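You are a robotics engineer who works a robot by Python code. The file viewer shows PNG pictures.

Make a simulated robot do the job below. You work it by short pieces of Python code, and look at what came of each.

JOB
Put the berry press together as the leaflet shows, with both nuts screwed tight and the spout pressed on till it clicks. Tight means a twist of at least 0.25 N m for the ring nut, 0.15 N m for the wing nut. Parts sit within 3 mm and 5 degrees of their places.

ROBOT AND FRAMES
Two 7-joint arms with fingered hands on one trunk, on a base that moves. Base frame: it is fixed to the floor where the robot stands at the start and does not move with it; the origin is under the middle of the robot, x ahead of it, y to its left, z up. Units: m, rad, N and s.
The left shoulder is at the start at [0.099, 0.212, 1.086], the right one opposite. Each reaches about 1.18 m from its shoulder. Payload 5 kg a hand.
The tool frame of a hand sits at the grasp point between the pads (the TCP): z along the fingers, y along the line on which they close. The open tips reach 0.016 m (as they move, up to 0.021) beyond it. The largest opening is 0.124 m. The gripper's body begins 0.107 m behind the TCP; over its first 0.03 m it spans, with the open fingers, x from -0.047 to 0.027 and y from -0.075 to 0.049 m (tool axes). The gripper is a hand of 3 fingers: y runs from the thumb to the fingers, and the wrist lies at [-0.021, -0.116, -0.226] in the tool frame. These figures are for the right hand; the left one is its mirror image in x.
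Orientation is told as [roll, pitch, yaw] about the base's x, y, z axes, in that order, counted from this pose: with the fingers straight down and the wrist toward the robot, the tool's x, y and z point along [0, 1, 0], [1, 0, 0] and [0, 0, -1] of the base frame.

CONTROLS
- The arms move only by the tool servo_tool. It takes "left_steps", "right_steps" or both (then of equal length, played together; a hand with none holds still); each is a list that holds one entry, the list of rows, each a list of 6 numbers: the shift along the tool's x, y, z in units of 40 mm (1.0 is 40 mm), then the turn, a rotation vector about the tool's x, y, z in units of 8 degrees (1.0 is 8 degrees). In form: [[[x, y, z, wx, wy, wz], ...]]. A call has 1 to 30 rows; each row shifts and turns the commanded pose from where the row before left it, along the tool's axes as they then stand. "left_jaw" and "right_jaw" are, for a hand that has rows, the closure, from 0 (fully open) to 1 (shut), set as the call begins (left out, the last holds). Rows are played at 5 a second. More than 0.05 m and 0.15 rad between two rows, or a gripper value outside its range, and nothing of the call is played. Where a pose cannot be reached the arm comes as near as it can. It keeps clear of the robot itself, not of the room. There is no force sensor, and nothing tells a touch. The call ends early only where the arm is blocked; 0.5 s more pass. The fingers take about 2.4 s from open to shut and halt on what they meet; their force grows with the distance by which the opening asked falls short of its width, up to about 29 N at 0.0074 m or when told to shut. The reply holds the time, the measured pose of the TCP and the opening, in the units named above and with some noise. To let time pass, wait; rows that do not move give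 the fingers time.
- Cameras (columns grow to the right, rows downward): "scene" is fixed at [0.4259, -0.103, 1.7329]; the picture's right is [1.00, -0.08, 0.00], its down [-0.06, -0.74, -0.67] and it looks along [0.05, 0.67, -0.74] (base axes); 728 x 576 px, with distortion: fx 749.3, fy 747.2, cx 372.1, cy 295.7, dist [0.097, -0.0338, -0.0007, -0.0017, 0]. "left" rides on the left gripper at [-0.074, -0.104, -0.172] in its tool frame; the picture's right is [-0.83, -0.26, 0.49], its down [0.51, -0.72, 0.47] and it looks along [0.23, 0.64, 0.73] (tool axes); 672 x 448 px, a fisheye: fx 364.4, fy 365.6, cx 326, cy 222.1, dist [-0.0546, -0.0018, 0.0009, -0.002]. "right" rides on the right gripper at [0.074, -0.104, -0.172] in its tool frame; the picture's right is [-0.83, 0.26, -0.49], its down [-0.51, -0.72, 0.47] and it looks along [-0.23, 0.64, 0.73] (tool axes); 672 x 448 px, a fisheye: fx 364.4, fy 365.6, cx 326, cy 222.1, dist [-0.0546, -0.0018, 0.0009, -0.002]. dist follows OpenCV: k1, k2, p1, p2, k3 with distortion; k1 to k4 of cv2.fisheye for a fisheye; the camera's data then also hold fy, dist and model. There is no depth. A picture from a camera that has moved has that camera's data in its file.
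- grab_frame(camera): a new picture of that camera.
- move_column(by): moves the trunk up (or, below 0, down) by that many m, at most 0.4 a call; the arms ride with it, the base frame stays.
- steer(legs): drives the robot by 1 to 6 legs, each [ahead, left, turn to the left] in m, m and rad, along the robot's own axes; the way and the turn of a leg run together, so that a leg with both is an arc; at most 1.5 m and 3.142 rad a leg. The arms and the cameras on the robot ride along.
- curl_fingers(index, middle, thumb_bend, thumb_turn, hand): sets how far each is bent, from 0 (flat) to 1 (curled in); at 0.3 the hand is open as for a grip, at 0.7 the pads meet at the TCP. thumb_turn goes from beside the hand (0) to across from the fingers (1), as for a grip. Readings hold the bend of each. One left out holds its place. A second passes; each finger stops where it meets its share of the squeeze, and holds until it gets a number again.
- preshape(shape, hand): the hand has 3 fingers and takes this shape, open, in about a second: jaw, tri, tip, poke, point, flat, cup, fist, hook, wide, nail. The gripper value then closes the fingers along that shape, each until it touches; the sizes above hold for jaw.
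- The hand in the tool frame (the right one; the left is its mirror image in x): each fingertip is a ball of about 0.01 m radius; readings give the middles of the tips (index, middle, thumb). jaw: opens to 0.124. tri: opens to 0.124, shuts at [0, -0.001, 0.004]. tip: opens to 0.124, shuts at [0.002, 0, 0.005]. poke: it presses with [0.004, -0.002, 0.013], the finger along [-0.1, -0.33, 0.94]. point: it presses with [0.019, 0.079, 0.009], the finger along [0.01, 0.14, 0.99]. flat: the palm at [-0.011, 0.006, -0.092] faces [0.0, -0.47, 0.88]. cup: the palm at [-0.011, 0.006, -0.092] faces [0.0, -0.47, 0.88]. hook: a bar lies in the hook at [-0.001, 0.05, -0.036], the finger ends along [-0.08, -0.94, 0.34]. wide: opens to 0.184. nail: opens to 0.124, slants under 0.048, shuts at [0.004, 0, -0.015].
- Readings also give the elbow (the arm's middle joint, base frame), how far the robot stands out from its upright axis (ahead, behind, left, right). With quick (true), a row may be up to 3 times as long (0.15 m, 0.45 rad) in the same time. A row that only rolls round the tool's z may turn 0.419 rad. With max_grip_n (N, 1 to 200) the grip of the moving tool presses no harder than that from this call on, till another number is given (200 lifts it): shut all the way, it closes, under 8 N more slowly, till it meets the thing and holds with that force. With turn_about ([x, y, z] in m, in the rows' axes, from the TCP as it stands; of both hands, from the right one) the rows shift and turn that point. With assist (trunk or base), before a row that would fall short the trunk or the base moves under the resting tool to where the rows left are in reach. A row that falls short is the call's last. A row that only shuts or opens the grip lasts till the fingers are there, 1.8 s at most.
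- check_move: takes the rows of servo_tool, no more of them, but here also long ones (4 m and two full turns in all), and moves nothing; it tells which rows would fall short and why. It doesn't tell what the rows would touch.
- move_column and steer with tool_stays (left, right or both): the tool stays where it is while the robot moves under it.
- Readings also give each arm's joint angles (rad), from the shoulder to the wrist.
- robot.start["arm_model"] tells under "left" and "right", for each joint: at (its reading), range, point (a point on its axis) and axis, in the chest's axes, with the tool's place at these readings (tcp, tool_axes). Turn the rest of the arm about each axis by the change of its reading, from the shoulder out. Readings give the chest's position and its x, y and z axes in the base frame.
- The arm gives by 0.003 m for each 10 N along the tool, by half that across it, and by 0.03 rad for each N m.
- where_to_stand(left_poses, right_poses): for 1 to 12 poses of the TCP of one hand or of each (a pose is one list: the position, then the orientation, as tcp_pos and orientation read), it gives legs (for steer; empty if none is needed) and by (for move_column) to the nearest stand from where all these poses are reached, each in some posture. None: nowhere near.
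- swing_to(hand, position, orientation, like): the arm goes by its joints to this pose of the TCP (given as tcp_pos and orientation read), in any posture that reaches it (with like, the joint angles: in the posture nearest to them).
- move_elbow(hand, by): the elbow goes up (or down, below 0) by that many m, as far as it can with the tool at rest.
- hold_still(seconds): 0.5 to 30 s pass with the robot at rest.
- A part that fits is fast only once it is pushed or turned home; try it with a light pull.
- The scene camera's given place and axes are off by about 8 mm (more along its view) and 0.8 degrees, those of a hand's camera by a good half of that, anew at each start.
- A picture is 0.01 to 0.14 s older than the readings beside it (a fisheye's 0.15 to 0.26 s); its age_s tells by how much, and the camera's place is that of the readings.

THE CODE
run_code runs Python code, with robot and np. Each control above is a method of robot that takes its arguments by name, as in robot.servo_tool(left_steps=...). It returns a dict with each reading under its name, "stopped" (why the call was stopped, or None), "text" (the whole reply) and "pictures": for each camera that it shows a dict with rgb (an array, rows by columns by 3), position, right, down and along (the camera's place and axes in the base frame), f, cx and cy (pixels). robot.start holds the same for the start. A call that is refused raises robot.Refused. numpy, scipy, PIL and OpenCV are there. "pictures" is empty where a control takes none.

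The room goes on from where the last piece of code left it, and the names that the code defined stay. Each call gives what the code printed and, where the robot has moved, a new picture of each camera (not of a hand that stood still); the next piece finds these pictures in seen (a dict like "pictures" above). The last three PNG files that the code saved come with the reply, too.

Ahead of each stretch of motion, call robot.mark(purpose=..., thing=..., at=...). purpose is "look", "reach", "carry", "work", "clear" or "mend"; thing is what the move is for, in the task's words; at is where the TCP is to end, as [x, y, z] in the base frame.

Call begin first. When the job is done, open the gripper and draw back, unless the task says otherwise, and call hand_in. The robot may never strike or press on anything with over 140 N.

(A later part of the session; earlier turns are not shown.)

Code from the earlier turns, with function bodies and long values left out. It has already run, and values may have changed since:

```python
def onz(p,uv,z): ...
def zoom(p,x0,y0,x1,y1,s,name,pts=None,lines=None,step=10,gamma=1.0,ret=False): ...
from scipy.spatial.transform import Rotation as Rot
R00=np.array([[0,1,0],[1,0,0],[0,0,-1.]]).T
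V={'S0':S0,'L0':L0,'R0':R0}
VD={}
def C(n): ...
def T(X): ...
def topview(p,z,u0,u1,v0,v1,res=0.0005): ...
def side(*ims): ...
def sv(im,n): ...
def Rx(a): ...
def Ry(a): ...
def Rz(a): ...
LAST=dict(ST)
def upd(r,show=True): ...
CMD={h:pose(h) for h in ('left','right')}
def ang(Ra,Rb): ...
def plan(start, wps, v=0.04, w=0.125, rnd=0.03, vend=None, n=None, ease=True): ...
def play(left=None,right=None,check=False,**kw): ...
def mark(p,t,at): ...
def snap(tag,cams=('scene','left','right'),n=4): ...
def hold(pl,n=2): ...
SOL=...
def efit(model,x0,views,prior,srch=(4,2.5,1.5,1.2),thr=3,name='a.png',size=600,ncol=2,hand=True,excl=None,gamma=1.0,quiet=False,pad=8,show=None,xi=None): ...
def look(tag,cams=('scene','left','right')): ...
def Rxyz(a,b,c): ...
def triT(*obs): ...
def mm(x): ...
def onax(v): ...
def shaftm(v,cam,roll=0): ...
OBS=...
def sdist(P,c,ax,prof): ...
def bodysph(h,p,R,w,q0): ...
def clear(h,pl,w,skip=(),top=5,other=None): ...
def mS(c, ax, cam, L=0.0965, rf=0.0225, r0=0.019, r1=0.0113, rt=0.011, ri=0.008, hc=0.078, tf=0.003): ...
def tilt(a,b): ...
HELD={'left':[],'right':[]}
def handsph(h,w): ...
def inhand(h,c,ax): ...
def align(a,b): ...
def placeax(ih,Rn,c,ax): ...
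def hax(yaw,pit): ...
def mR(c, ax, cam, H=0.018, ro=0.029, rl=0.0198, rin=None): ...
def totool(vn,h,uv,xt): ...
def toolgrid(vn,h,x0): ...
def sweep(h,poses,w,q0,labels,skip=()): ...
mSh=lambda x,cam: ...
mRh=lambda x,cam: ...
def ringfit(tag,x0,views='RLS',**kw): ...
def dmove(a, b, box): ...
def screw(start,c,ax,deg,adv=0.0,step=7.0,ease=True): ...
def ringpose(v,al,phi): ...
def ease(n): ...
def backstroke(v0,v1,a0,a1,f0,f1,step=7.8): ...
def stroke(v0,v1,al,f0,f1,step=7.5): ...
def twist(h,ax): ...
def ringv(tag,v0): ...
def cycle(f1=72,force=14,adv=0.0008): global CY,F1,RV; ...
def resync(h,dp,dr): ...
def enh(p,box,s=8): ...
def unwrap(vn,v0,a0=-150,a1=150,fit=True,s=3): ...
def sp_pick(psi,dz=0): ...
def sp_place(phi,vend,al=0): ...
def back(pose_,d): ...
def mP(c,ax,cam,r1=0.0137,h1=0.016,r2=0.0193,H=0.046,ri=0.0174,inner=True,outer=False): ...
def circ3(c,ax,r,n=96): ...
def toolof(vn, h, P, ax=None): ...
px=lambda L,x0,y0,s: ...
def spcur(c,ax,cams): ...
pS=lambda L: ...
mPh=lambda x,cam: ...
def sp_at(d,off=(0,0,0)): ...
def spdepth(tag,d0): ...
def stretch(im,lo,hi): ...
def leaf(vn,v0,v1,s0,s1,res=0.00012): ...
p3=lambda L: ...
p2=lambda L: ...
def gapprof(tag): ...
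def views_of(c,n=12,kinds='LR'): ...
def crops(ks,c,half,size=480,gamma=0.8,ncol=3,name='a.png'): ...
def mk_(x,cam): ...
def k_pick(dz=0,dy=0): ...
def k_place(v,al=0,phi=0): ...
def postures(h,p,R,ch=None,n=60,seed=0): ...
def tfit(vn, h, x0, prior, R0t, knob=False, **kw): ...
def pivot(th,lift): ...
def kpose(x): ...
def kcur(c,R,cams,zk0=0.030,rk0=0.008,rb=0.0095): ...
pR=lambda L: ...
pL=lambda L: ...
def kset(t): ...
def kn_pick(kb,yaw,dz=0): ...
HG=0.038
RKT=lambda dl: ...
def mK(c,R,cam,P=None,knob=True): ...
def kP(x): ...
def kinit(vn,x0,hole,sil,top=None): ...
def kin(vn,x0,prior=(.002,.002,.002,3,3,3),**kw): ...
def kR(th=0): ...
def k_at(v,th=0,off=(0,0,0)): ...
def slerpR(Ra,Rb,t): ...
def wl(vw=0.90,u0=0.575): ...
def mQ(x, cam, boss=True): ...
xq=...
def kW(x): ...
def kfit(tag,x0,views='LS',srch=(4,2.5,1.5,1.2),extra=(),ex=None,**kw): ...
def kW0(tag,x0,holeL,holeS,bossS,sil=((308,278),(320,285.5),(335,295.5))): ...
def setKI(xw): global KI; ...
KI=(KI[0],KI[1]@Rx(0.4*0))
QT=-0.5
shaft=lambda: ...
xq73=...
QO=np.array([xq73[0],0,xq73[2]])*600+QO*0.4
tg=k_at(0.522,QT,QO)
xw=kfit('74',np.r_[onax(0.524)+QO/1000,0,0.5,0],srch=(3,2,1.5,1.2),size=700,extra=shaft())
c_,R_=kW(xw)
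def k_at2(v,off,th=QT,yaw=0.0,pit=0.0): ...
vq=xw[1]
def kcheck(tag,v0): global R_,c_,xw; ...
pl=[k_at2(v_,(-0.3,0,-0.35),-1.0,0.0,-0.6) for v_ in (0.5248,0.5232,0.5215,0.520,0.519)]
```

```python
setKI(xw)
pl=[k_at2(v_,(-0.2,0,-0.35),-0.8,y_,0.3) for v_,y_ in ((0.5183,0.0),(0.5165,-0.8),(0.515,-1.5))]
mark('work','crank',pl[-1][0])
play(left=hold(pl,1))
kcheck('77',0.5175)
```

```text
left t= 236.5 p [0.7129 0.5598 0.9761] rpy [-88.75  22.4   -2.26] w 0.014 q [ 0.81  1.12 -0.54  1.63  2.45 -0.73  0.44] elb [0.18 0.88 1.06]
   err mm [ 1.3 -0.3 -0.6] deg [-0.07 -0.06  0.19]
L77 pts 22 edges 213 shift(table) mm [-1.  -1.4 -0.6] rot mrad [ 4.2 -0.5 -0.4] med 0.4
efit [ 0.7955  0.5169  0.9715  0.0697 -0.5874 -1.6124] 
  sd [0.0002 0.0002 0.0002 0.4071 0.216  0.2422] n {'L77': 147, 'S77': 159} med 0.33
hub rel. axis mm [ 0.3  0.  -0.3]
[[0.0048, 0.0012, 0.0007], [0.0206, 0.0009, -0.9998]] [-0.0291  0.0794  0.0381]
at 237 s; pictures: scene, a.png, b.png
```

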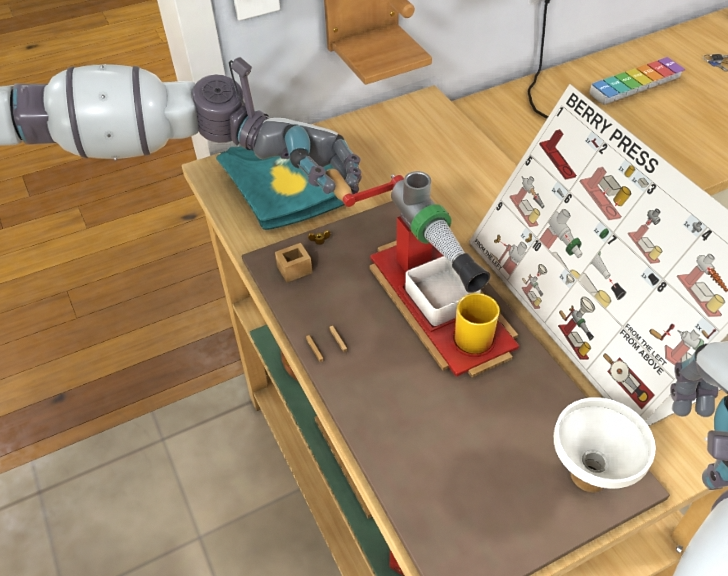

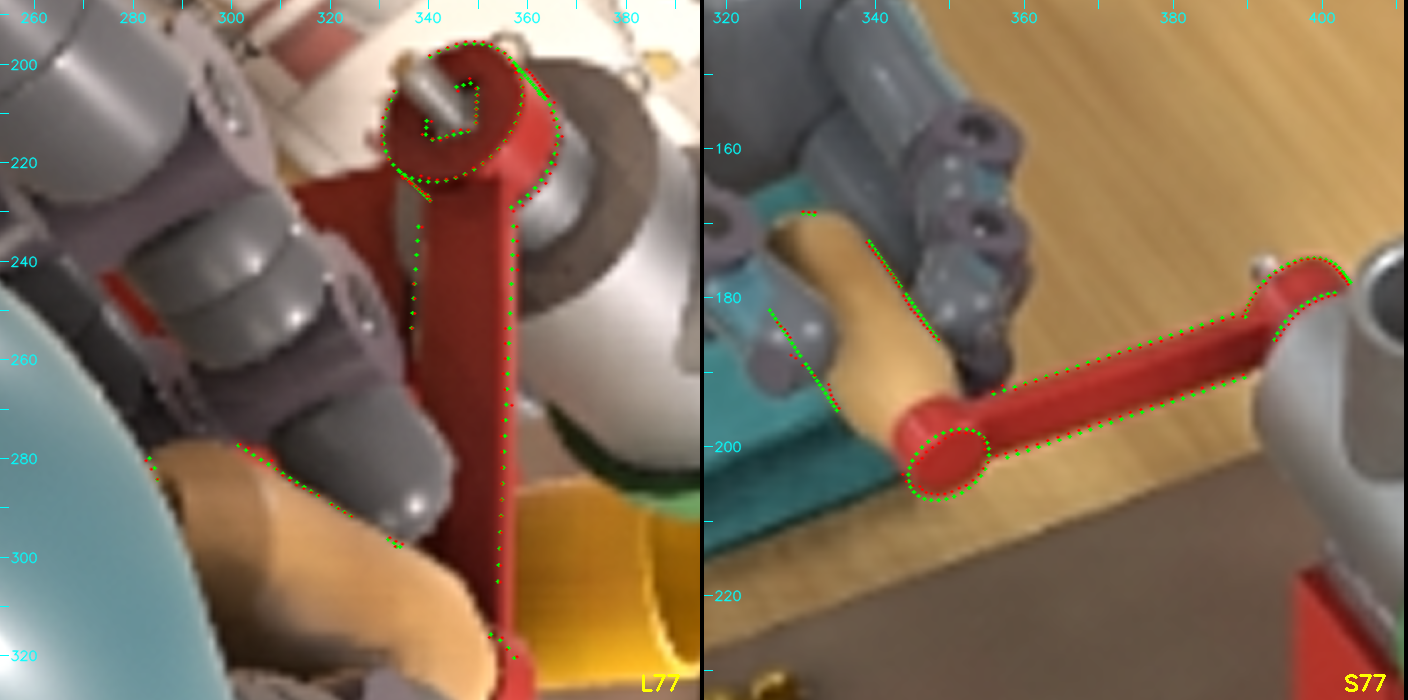

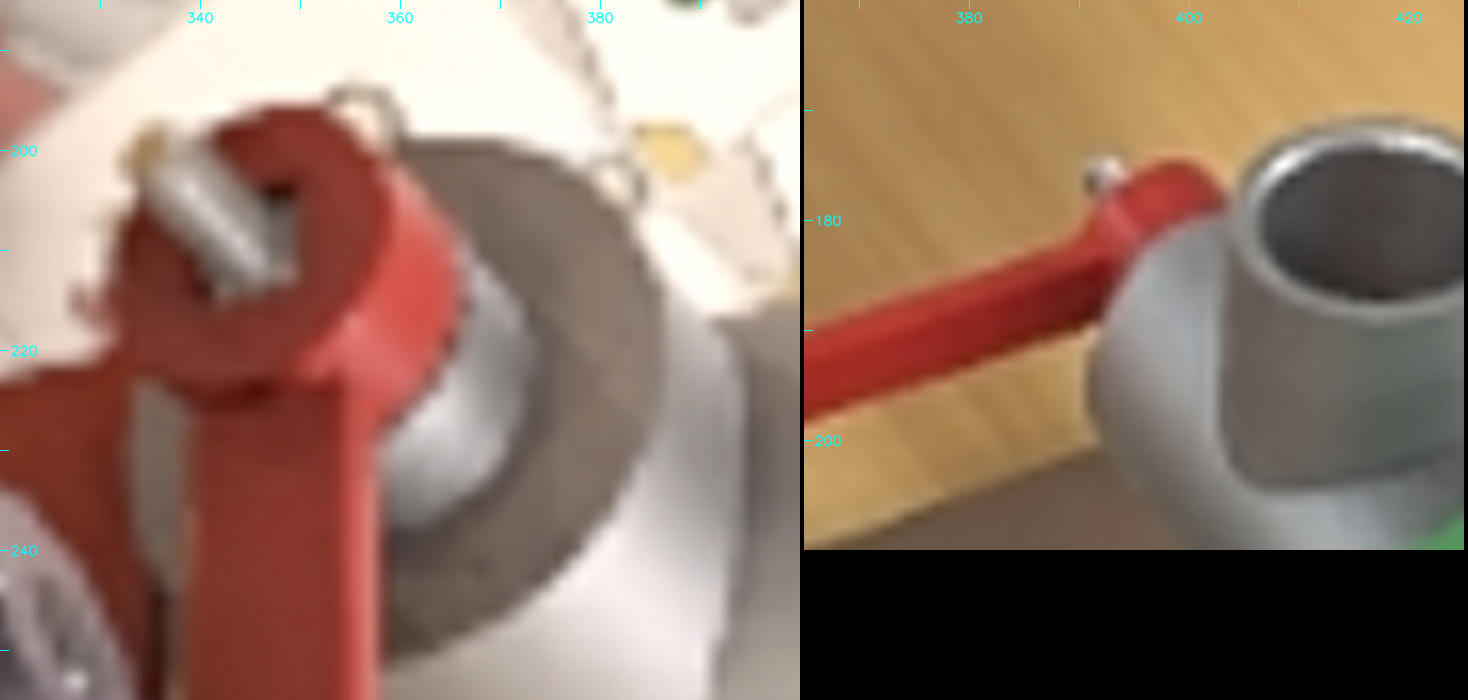

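```python
setKI(xw); VH=0.517
pl=[k_at2(VH-0.0005,(0.1,0,-0.35),th,y_,0.2) for th,y_ in ((2.0,-0.8),(4.0,-0.3),(5.5,-0.3))]
mark('work','crank',pl[-1][0])
play(left=hold(pl,1))
look('78',('left','scene'))
xw=kfit('78',np.r_[onax(VH)+QO/1000,0,-4,0],srch=(4,3,2,1.5,1.2),size=700,extra=shaft())
c_,R_=kW(xw); print('hub rel. axis mm',((c_-onax(c_[1]))*1000).round(1))
print(np.round(toolof('L78','left',c_+R_@[0.085,0,HG],R_[:,2]),4).tolist(),toolof('L78','left',c_).round(4),LAST['left_fingertips'])
```

```text
left t= 237.5 p [0.7111 0.559  0.9701] rpy [-88.75  17.65  -1.06] w 0.014 q [ 0.74  1.09 -0.48  1.64  2.48 -0.7   0.33] elb [0.17 0.87 1.04]
   err mm [0.8 1.2 0.6] deg [-0.22  0.1   0.08]
L78 pts 20 edges 213 shift(table) mm [-0.2 -0.8  0.1] rot mrad [-0.3 -7.  -0.3] med 0.36
efit [ 0.7951  0.5165  0.9714  0.1529 -5.0749 -0.5284] 
  sd [0.0002 0.0002 0.0001 0.4048 0.2063 0.2262] n {'L78': 142, 'S78': 151} med 0.34
hub rel. axis mm [-0.1  0.  -0.4]
[[0.0045, 0.0018, 0.0029], [0.0237, 0.0017, -0.9997]] [-0.0295  0.08    0.0402] [[-0.0088, 0.0165, 0.0042], [0.0164, 0.0134, 0.0051], [0.0016, -0.02, 0.0026]]
at 238 s; pictures: scene, left, a.png
```

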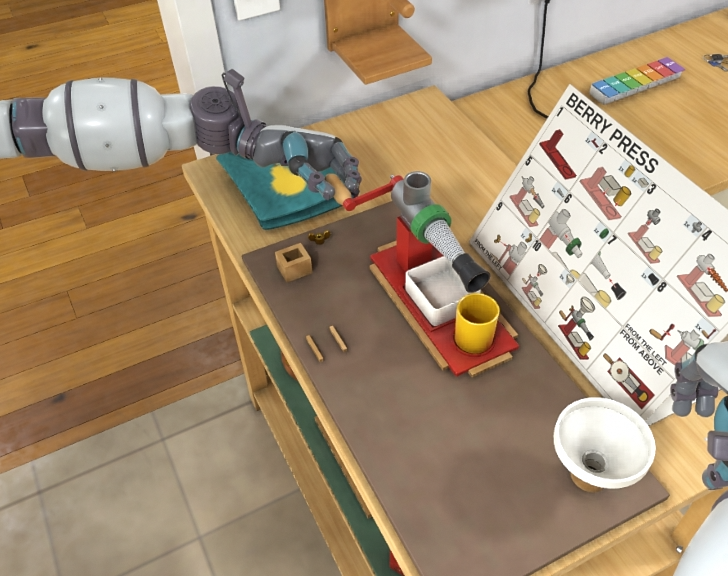

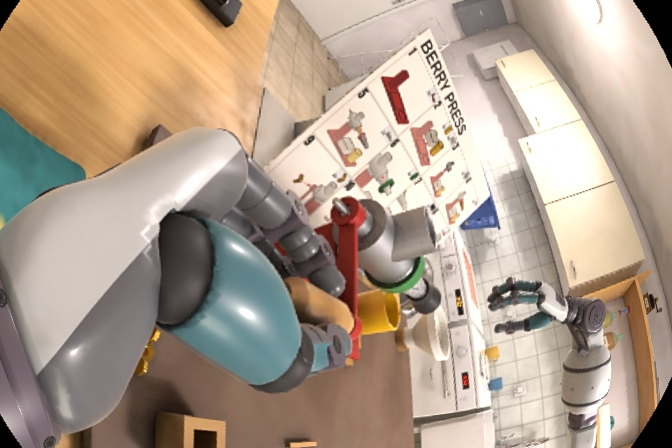

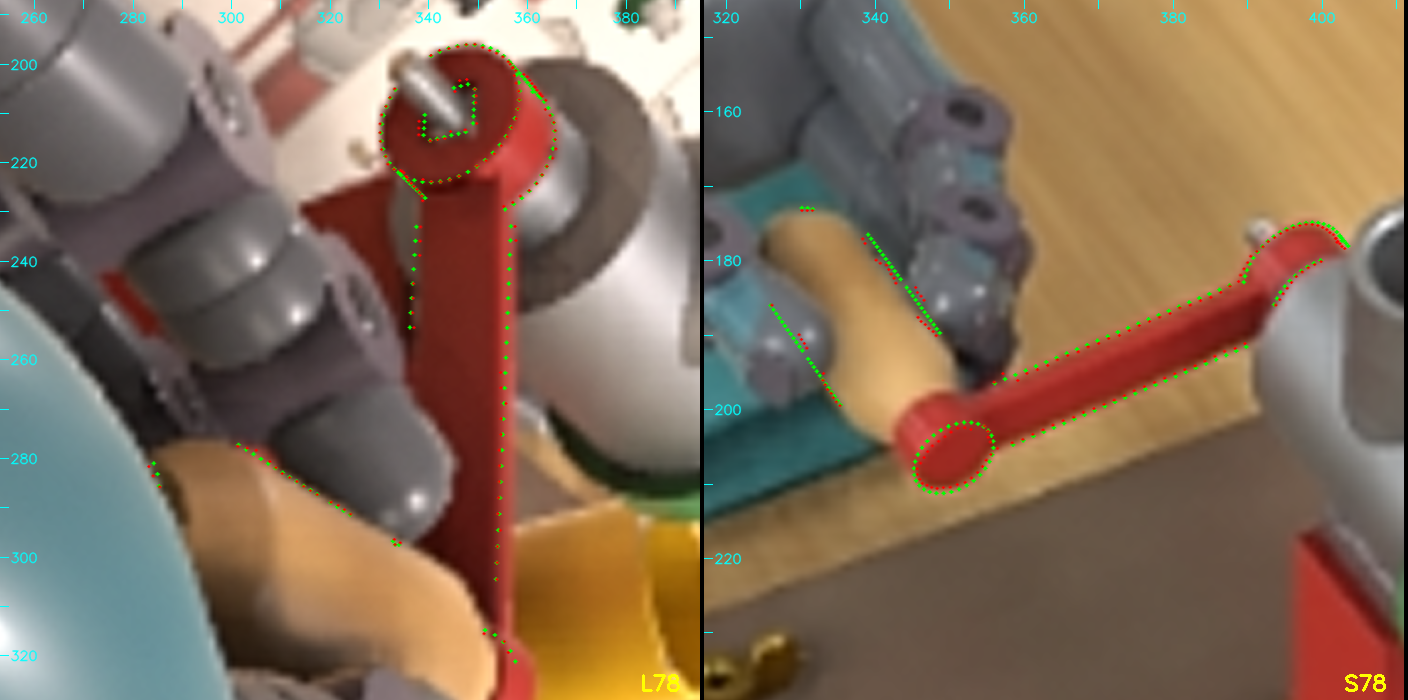

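```python
NC=np.array([0.688,0.60,0.843])
print([(float(a),b,c,d) for a,b,c,d in views_of(NC,20)])
crops(['L72','L73','L3','R8','R22','R24','R51','S64'],NC,0.028,size=360,ncol=4,gamma=0.7)
sv(np.vstack([leaf('L71',0.37,0.47,0.0,0.09,0.00012)]),'b.png')
```

```text
[(0.292, 'L72', (168, 348), 55), (0.336, 'L12', (310, 301), 53), (0.336, 'R24', (263, 135), 42), (0.336, 'R25', (263, 135), 42), (0.34, 'R9', (16, 108), 41), (0.346, 'R18', (73, 35), 33), (0.367, 'R8', (22, 139), 46), (0.408, 'L3', (360, 324), 61), (0.408, 'L6', (360, 324), 61), (0.409, 'L10', (360, 324), 61), (0.409, 'L11', (360, 324), 61), (0.409, 'L2', (359, 324), 61), (0.409, 'L7', (360, 324), 61), (0.409, 'L8', (360, 324), 61), (0.409, 'L9', (360, 324), 61), (0.409, 'R11', (65, 100), 43), (0.409, 'R12', (65, 101), 43), (0.409, 'R13', (65, 101), 43), (0.409, 'R14', (65, 101), 43), (0.409, 'R15', (65, 101), 43)]
L72 origin [132. 312.] scale 5
L73 origin [110. 296.] scale 5
L3 origin [335. 299.] scale 7
R8 origin [ -8. 109.] scale 6
R22 origin [-18. 280.] scale 6
R24 origin [233. 105.] scale 6
R51 origin [225. 312.] scale 8
S64 origin [304. 219.] scale 11
at 238 s; pictures: a.png, b.png
```

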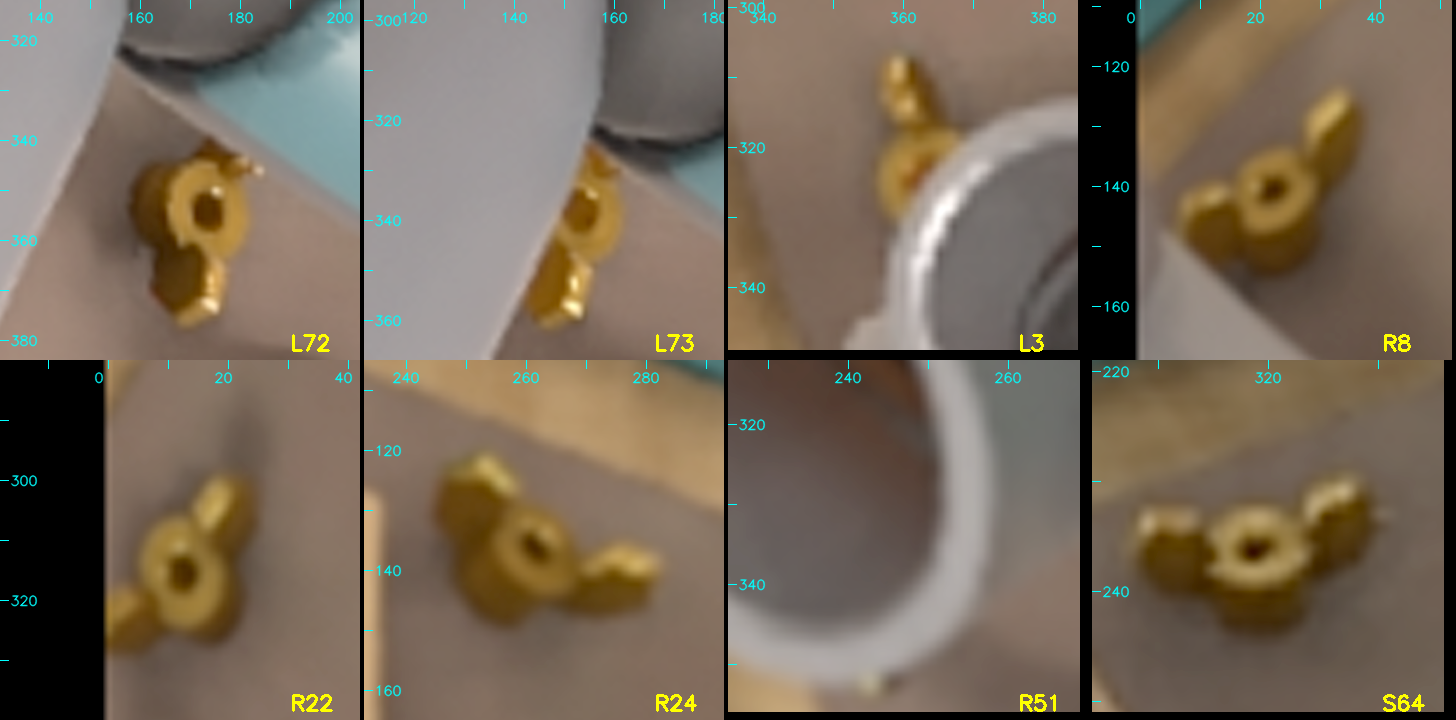

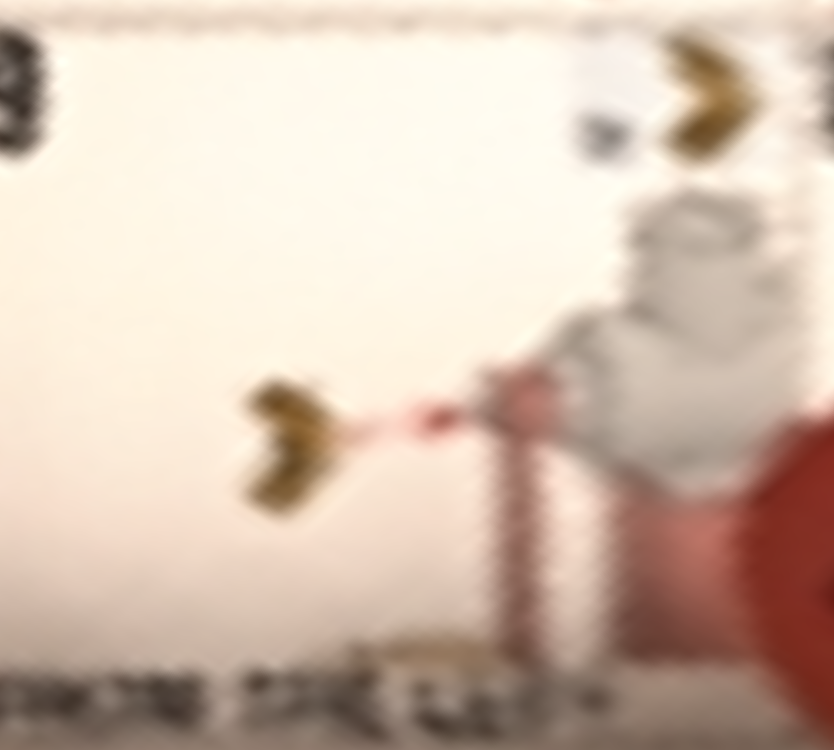

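```python
h_=triT(('R24',(262.0,135.8)),('S64',(318.8,236.1)),('R8',(22.2,140.3)),('L72',(173.4,354)))
a_=triT(('R24',(253.5,121.5)),('S64',(310.2,232.8)),('R8',(10,141)),('L72',(174,373)))
b_=triT(('R24',(279,137)),('S64',(327,230.1)),('R8',(33.3,124.3)),('L3',(359.3,308)))
print(h_,a_,b_)
HELD['left']=[]
GN=np.array([0.0035,-0.002,0.0045])
def npose(v,phi,al=0,be=0,off=(0,0,0)):
    R=Rz(-0.5)@Ry(phi)@Rx(-90+al)@R00@Rx(be); return (onax(v)+np.array(off)/1000-R@GN,R)
SOL['crank']=(np.array([0.795,0.529,0.886]),np.array([0,1.,0]),[(-0.012,0.009),(0,0.009),(0.013,0.0127),(0.057,0.0127),(0.066,0.007)])
q0=LAST['left_joint angles']
ph=[0,-15,-30,0,30,60,90,110,125,140,155,170]
sweep('left',[npose(0.541,a) for a in ph],0.04,q0,ph,skip=('stud','hous','neck','col'))
```

```text
[0.6848 0.5957 0.846 ] [array([0.3, 0.2]), array([0.1, 0.1]), array([-0.6,  0.4]), array([ 0.1, -0.3])]
[0.6703 0.5994 0.8559] [array([1.7, 0.6]), array([-0.5,  0.6]), array([-1.8,  1.1]), array([ 0.6, -2. ])]
[0.6983 0.591  0.8572] [array([3. , 1.8]), array([-0.1,  0.3]), array([-1.2,  1.1]), array([-0.7,  1.3])]
[0.68476513 0.59569258 0.84598744] [0.67032489 0.59944619 0.85586657] [0.69826741 0.59103996 0.85723216]
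0 ['shirt 29 ball', 'table 45 ball', 'wall 47 ball'] q [ 0.88  0.82 -0.4   1.37  2.44 -0.82  0.02] e 0.0 elb [0.24 0.8  0.97]
-15 ['shirt -3 ball', 'table 14 ball', 'wall 58 ball'] q [ 0.86  0.7  -0.27  1.3   2.48 -0.93 -0.28] e 0.0 elb [0.25 0.76 0.94]
-30 ['shirt -32 ball', 'table -10 ball', 'crank 46 thumb'] q [ 0.88  0.6  -0.17  1.2   2.51 -1.09 -0.56] e 0.0 elb [0.27 0.72 0.92]
0 ['shirt 28 ball', 'table 45 ball', 'wall 48 ball'] q [ 0.88  0.81 -0.39  1.37  2.44 -0.82  0.02] e 0.0 elb [0.24 0.8  0.97]
30 ['wall 27 ball', 'crank 34 middle', 'shirt 64 palm'] q [ 1.08  1.   -0.72  1.43  2.32 -0.78  0.66] e 0.0 elb [0.26 0.85 1.06]
60 ['crank 2 middle', 'wall 18 ball', 'shelf 44 cam'] q [ 1.33  1.03 -0.97  1.37  2.21 -1.01  1.22] e 0.0 elb [0.29 0.85 1.11]
90 ['crank 3 middle', 'shelf 14 wrist', 'wall 27 ball'] q [ 1.5   0.95 -1.11  1.2   2.21 -1.37  1.63] e 0.0 elb [0.34 0.83 1.13]
110 ['shelf -26 wrist', 'crank 11 index', 'wall 37 ball'] q [ 1.58  0.86 -1.18  1.04  2.26 -1.62  1.85] e 0.0 elb [0.38 0.8  1.13]
125 ['shelf -51 wrist', 'crank 16 index', 'wall 48 ball'] q [ 1.63  0.78 -1.22  0.88  2.32 -1.8   2.01] e 0.0 elb [0.41 0.77 1.14]
140 ['shelf -53 wrist', 'crank 26 index', 'wall 61 ball'] q [ 1.66  0.69 -1.26  0.7   2.38 -1.99  2.17] e 0.0 elb [0.44 0.73 1.14]
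155 ['shelf -53 wrist', 'crank 38 index', 'wall 67 wrist'] q [ 1.76  0.57 -1.62  0.44  2.69 -2.01  2.25] e 0.085 elb [0.48 0.68 1.15]
170 ['shelf -53 wrist', 'crank 49 index', 'table 53 cam'] q [ 1.73  0.42 -1.71  0.12  2.86 -2.01  2.44] e 0.213 elb [0.5  0.62 1.13]
at 238 s; pictures: none, as the robot has not moved
```

```python
NC=np.array([0.6848,0.5957,0.835]); NY=-16.7
AX0=lambda v: onax(v)+[0.0001,0,-0.0003]
def Kp(th,h=0.0365): return AX0(0.517)+kR(th)@[0.085,0,h]
p,R=CMD['left']; Gc=R.T@(Kp(5.1)-p); print(Gc,Rot.from_matrix(R@(Rz(-0.5)@Ry(17.6)@Rx(-90)@R00).T).as_rotvec()*57.3)
Rc=R.copy()
def cage(th,al,dphi=0):
    R=Rx(al)@Ry(dphi)@Rc; return (Kp(th)-R@Gc,R)
SOL.pop('crank'); OBS['nut']=(NC,np.array([0,0,1.]),[(0,0.02),(0.022,0.02)])
ths=[7,12,19,27,35,43,51,59,67,74,80,85,88]
pl=[cage(t,np.interp(t,[0,20,80,90],[0,0,24,25]),np.interp(t,[0,35,90],[0,8,-6])) for t in ths]
clear('left',pl,0.024,top=7)
sweep('left',[pl[-1]],0.04,LAST['left_joint angles'],['end'])
r=play(left=pl,check=True)
```

```text
[0.0049603  0.00233625 0.00360505] [ 1.41548541 -0.06770333 -1.01239521]
clear(13 rows): ['shirt 24mm middle@6', 'plate 24mm middle@11', 'table 29mm middle@12', 'wall 38mm ball@12', 'stud 42mm index@0', 'hous 49mm index@1', 'col 50mm index@10'] joint margin 0.4 j 5
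end ['plate 25 middle', 'table 27 middle', 'wall 38 ball'] q [ 1.08  1.02 -0.78  1.47  2.02 -0.67  0.38] e 0.0 elb [0.25 0.85 1.06]
every row is in reach
left fingertips at the last pose, as now bent (base frame): [[0.531, 0.82, 0.895], [0.519, 0.826, 0.873], [0.495, 0.808, 0.894]]
at 238 s; pictures: scene
```

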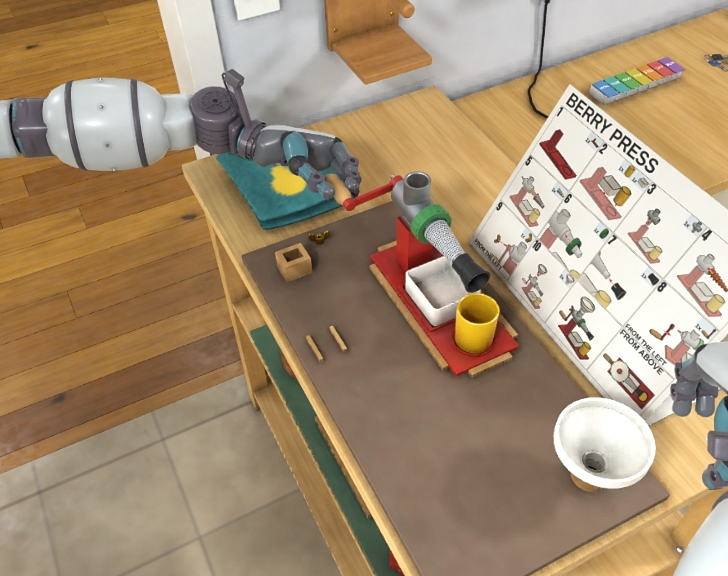

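```python
mark('work','crank',pl[-1][0])
play(left=[cage(5.5,0)]*2+[pl[0],cage(9,0,2),cage(9,0,2)],left_jaw=0.775)
look('79',('left','scene'))
xw=kfit('79',np.r_[onax(VH)+QO/1000,0,-11,0],srch=(6,4,3,2,1.5,1.2),size=700,extra=shaft())
c_,R_=kW(xw); print('hub rel. axis mm',((c_-onax(c_[1]))*1000).round(1),LAST['left_fingertips'])
print(np.round(toolof('L79','left',c_+R_@[0.085,0,HG],R_[:,2]),4).tolist())
```

```text
left t= 239.5 p [0.7116 0.5568 0.9636] rpy [-88.64  19.37  -1.11] w 0.0293 q [ 0.76  1.09 -0.5   1.63  2.46 -0.7   0.36] elb [0.17 0.87 1.05]
   err mm [ 0.4 -0.9 -0.1] deg [-0.08 -0.18 -0.01]
L79 pts 20 edges 226 shift(table) mm [-0.5 -1.1  1.7] rot mrad [ 2.3 -4.9 -0.9] med 0.42
efit [  0.7947   0.5174   0.971    5.255  -14.3213  -2.4824] 
  sd [0.0002 0.0004 0.0002 1.1331 0.3575 0.444 ] n {'L79': 78, 'S79': 87} med 0.25
hub rel. axis mm [-0.6  0.  -0.8] [[-0.0092, 0.0243, 0.0051], [0.0153, 0.0238, 0.0057], [0.0, -0.0245, 0.0037]]
[[0.0099, 0.0055, -0.003], [-0.0629, -0.0166, -0.9979]]
at 240 s; pictures: scene, left, a.png
```

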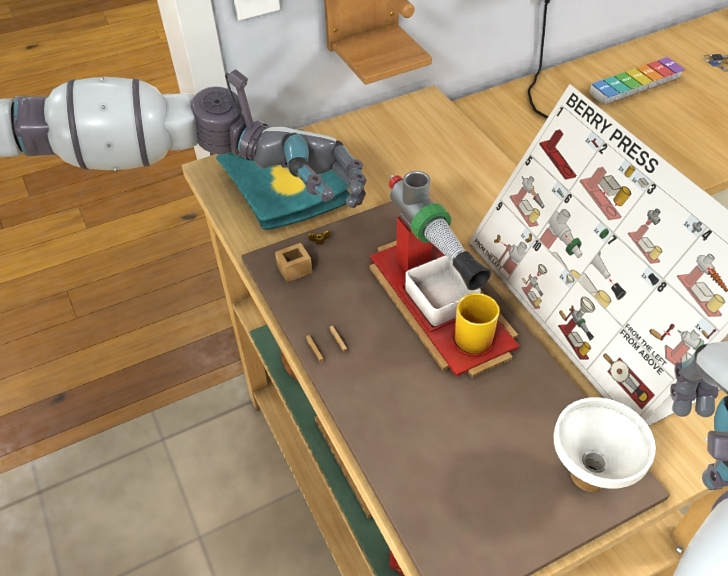

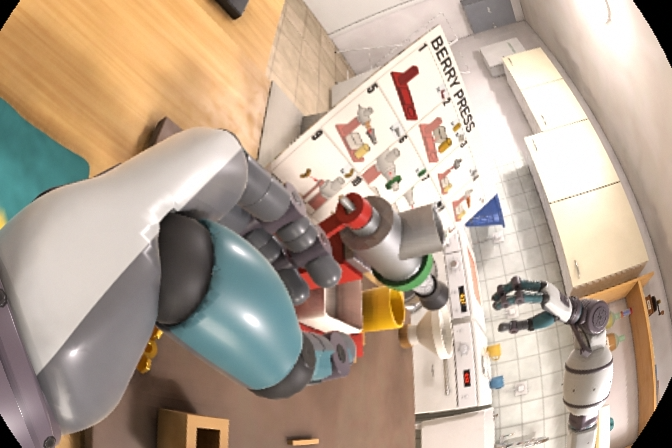

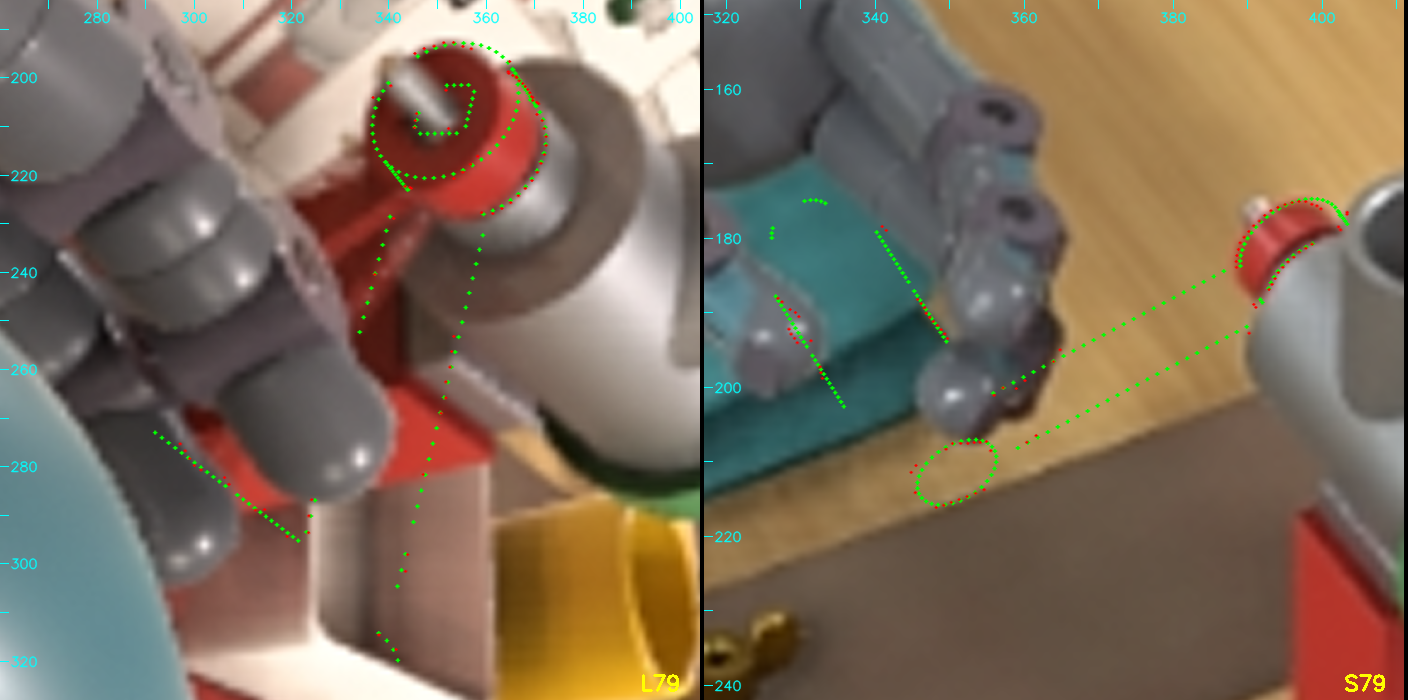

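```python
snap('80a',('left','scene'),n=3); snap('80',('left','scene'),n=6); VD['L80']=VD['L79']; VD['L80a']=VD['L79']
print(LAST['clock'])
sv(side(*[zoom(V[k],300,180,400,280,5,0,ret=True,gamma=0.8) for k in ('L79','L80a','L80')]),'b.png')
def kW(x): return np.array(x[:3]),Rxyz(x[3],0,x[5])@kR(-x[4])
def hubfit(views,x0,ex=None,**kw):
    return efit(lambda x,cam:(lambda cs:(cs[0],cs[1]+shaft()+[SOL['col']]))(mK(*kW(x),cam)),x0,views,[.0007,.003,.0007,3,10,3],excl=ex,**kw)
xh=hubfit(['L80','S80'],np.r_[AX0(0.518),0,-90,0],srch=(3,2,1.5,1.2),size=700)
```

```text
239.5
efit [  0.7951   0.5182   0.9706  -1.1752 -92.2754   2.9737] 
  sd [0.0003 0.0003 0.0002 0.9141 0.7064 1.1694] n {'L80': 90, 'S80': 74} med 0.31
at 240 s; pictures: b.png, a.png
```

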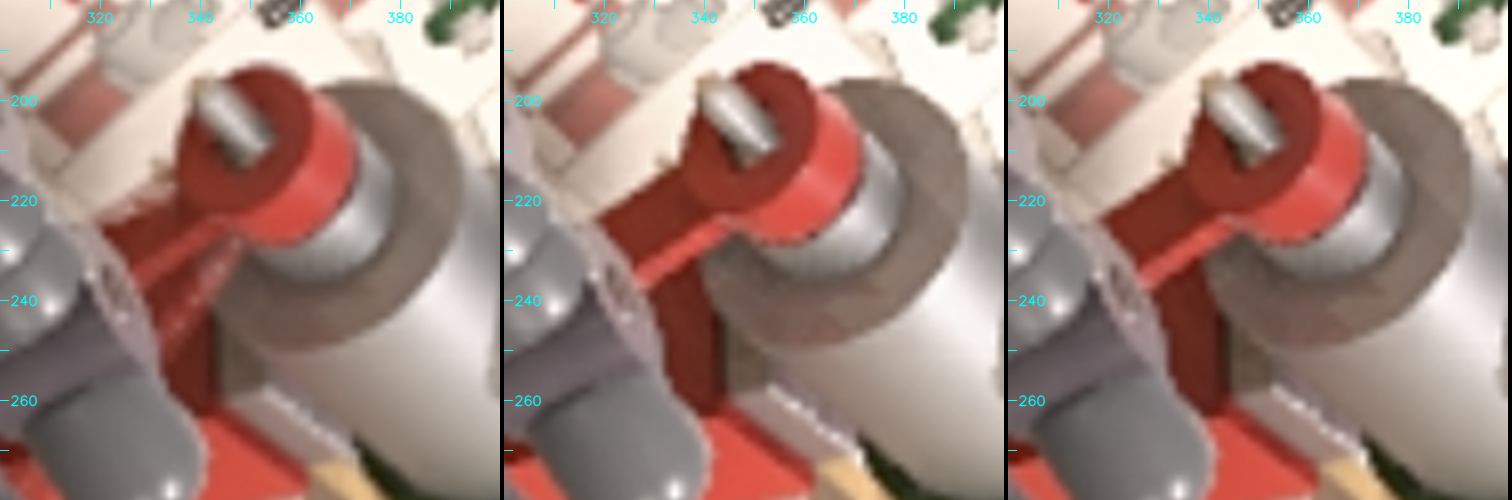

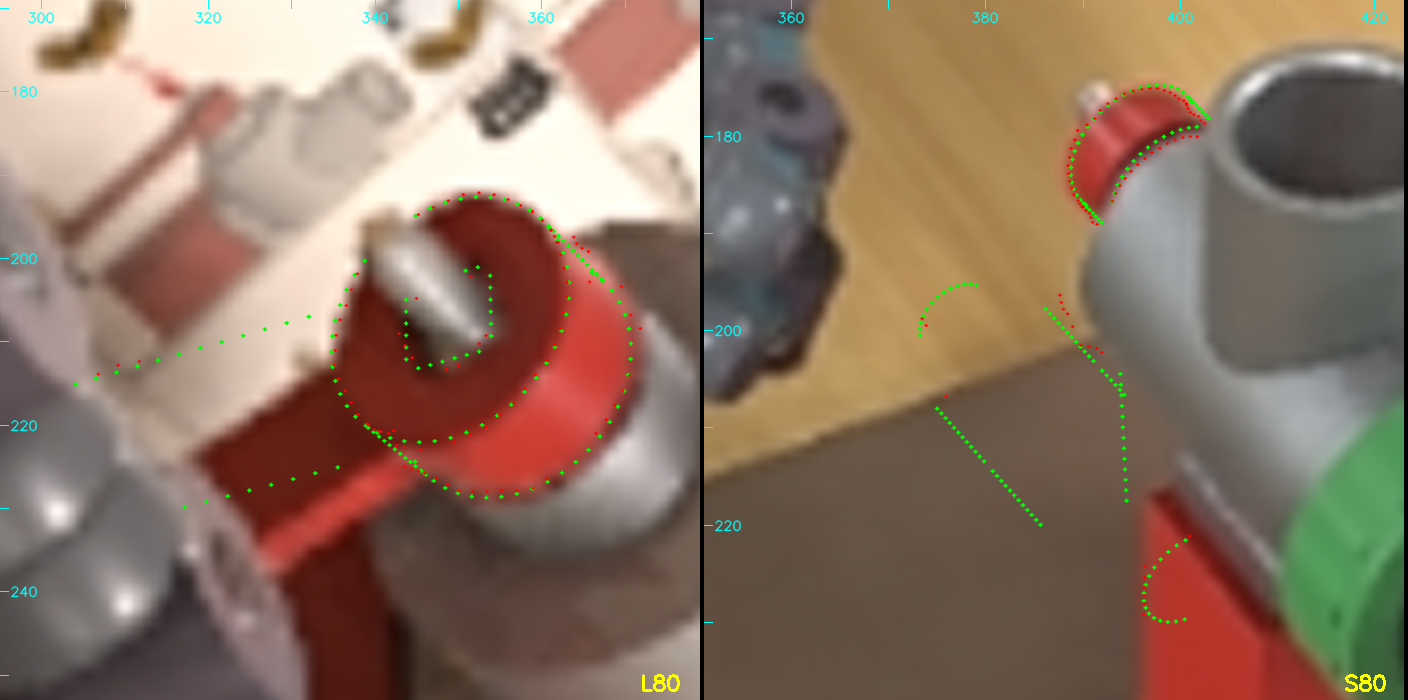

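```python
r=upd(robot.hold_still(seconds=3.0))
snap('81',('left','scene'),n=4); VD['L81']=VD['L79']
xh=hubfit(['L81','S81'],np.r_[AX0(0.518),0,-90,0],srch=(5,3,2,1.5,1.2),size=700,ex={'L81':[(0,200,318,448)]})
```

```text
efit [  0.7951   0.5183   0.9704  -2.4675 -89.0372   2.8063] 
  sd [0.0002 0.0003 0.0002 0.6368 0.3665 0.7636] n {'L81': 105, 'S81': 123} med 0.33
at 243 s; pictures: scene, a.png
```

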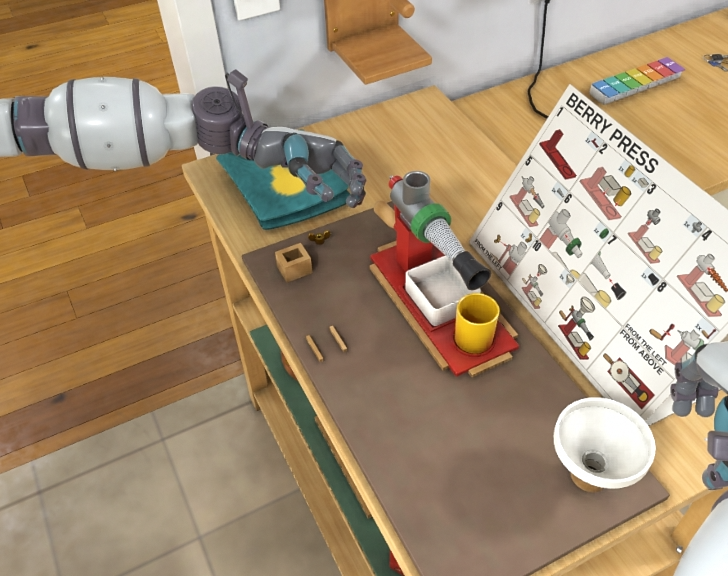

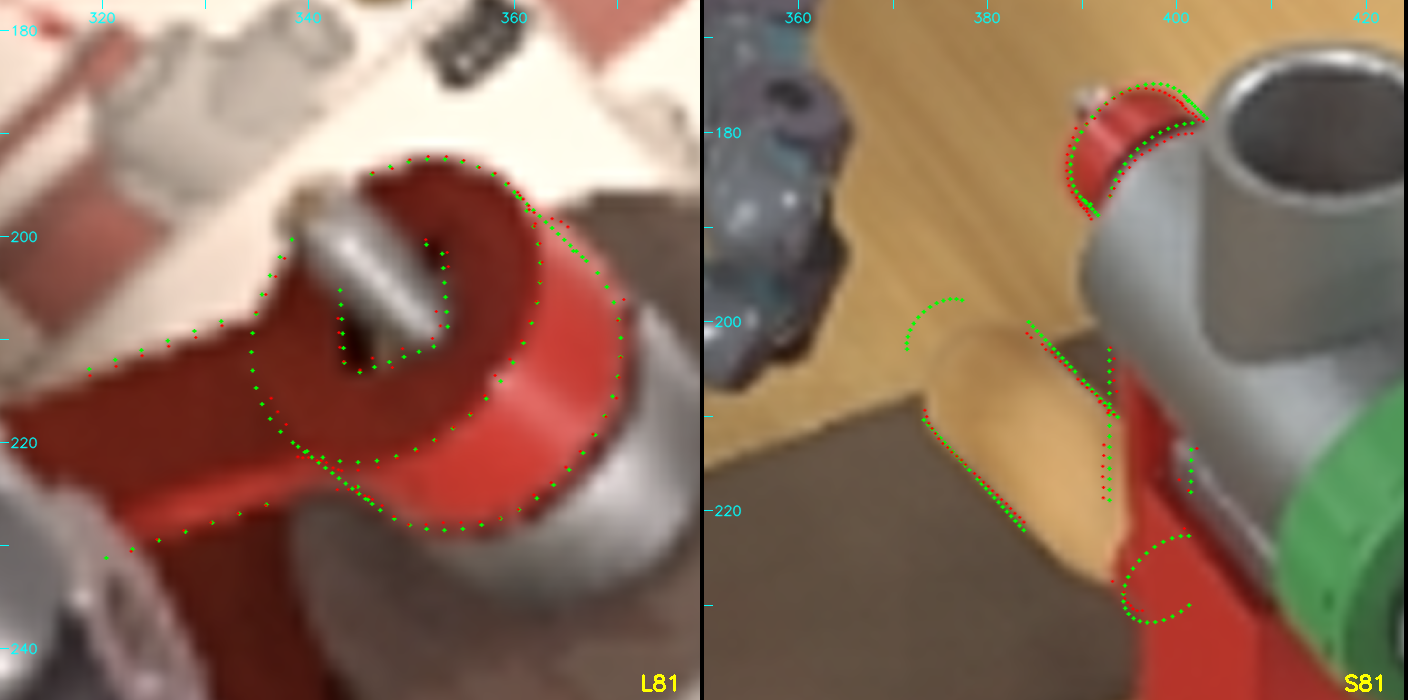

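```python
SOL['crank']=(np.array([0.795,0.529,0.883]),np.array([0,1.,0]),[(-0.015,0.009),(0,0.009),(0.013,0.0135),(0.057,0.0145),(0.066,0.008)])
SOL['arm']=(np.array([0.795,0.521,0.883]),np.array([0,0,1.]),[(0,0.008),(0.088,0.008)]); SOL['carm']=SOL.pop('arm')
SOL['hub']=(np.array([0.795,0.517,0.971]),np.array([0,1.,0]),[(0,0.012),(0.013,0.012)])
def n_pick(dz=0,c=None,yaw=None):
    c=NC if c is None else c; R=Rz((NY if yaw is None else yaw)-90)@R00; return (c+[0,0,0.0108+dz]-R@GN,R)
hv=n_pick(0.07); p0=CMD['left']; print('turn',np.degrees(ang(p0[1],hv[1])))
w1=(np.array([0.69,0.585,0.965]),slerpR(p0[1],hv[1],0.45))
pl=plan(p0,[w1,hv],v=0.03,w=0.135,rnd=0.02)
clear('left',pl+[n_pick(0.03),n_pick(0)],0.04,top=8,skip=('nut',))
r=play(left=pl+[n_pick(0.03),n_pick(0)],check=True)
```

```text
turn 141.21425117807658
clear(22 rows): ['shirt -10mm thumb@21', 'wall -4mm ball@7', 'block -0mm index@21', 'table 2mm index@21', 'crank 28mm middle@0', 'stud 31mm middle@9', 'shelf 31mm wrist@13', 'hub 33mm middle@10'] joint margin 0.28 j 6
every row is in reach
left fingertips at the last pose, as now bent (base frame): [[0.388, 0.788, 0.845], [0.412, 0.79, 0.845], [0.392, 0.837, 0.846]]
at 243 s; pictures: scene
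```

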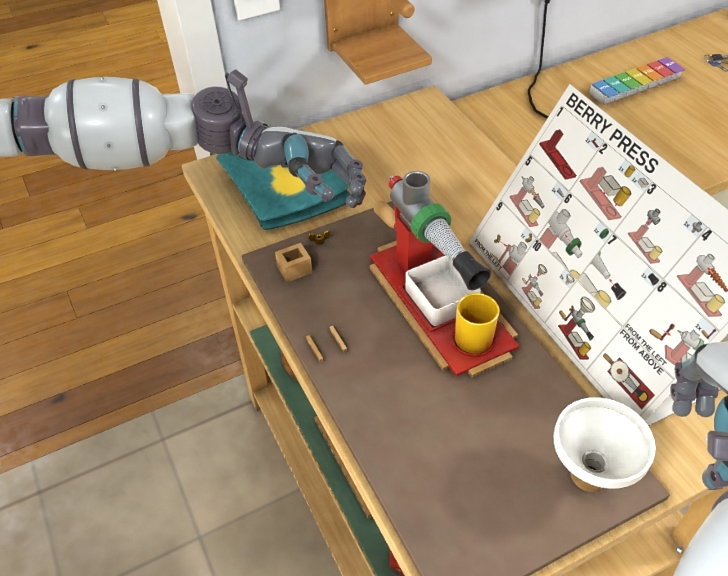

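```python
sv(side(topview(C('L72'),0.868,0.56,0.72,0.49,0.66,0.00025),topview(C('S81'),0.868,0.56,0.72,0.49,0.66,0.00025)),'a.png')
for uv in [(218,152),(305,130),(352,205),(265,228)]: print(T(onz(C('S64'),uv,0.84)).round(3))
```

```text
[[0.615 0.898 0.84 ]]
[[0.788 0.883 0.84 ]]
[[0.772 0.645 0.84 ]]
[[0.614 0.663 0.84 ]]
at 243 s; pictures: a.png
```

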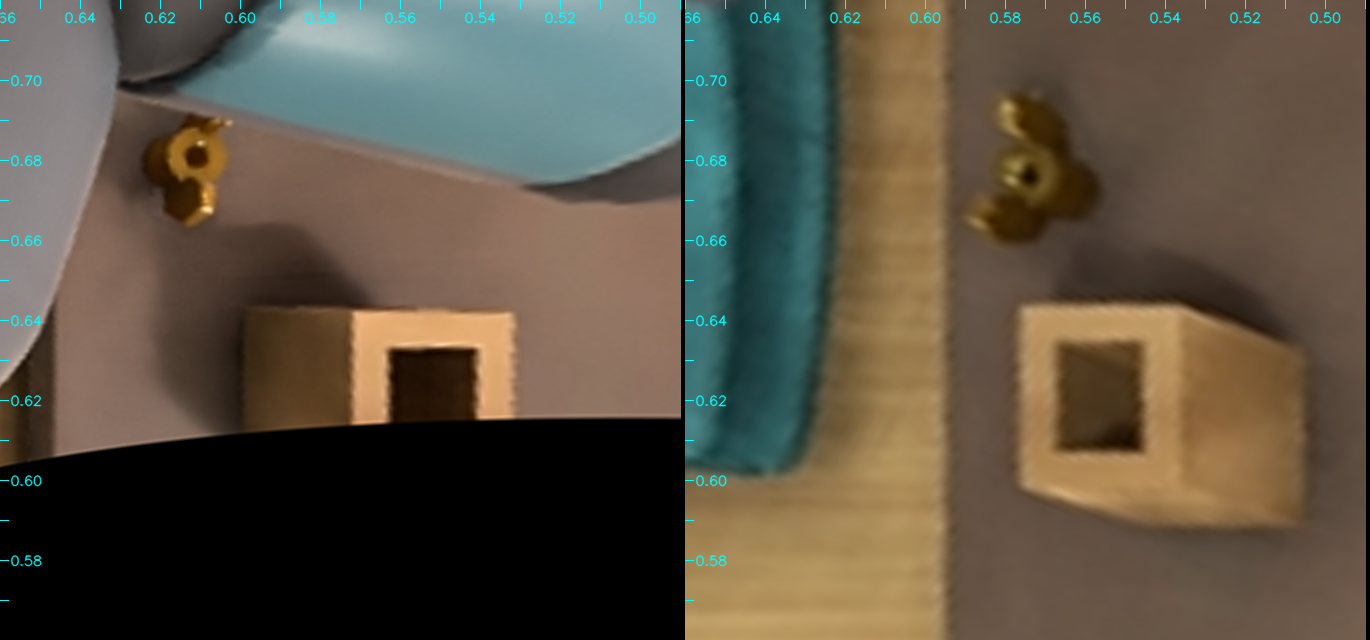

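```python
OBS.pop('block'); OBS.pop('shirt')
for i,(u_,v_) in enumerate([(0.609,0.545),(0.631,0.545),(0.609,0.562),(0.631,0.562)]): OBS['block%d'%i]=(np.array([u_,v_,0.833]),np.array([0,0,1.]),[(0,0.014),(0.037,0.014)])
for i,u_ in enumerate((0.645,0.695,0.745)):
    for j,v_ in enumerate((0.69,0.75,0.81,0.86)): OBS['shirt%d%d'%(i,j)]=(np.array([u_,v_,0.83]),np.array([0,0,1.]),[(0,0.04),(0.03,0.04)])
hv=n_pick(0.07,yaw=-13)
w1=(np.array([0.69,0.56,0.96]),Rz(-20)@Rx(-48)@R00); w2=(np.array([0.685,0.58,0.94]),Rz(-62)@Rx(-12)@R00)
pl=plan(p0,[w1,w2,hv],v=0.03,w=0.14,rnd=0.03)
clear('left',pl,0.056,top=5,skip=('nut',)); clear('left',[hv,n_pick(0.03,yaw=-13),n_pick(0,yaw=-13)],0.03,top=5,skip=('nut',))
r=play(left=pl,check=True)
```

```text
clear(20 rows): ['stud 22mm middle@9', 'hub 23mm middle@10', 'crank 26mm middle@0', 'carm 30mm middle@10', 'hous 32mm middle@12'] joint margin 0.39 j 6
clear(3 rows): ['table 2mm index@2', 'block3 5mm index@2', 'block1 7mm index@2', 'shirt10 11mm thumb@2', 'shirt00 23mm thumb@2'] joint margin 0.33 j 6
every row is in reach
left fingertips at the last pose, as now bent (base frame): [[0.39, 0.787, 0.915], [0.414, 0.792, 0.915], [0.39, 0.837, 0.916]]
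at 243 s; pictures: scene
```

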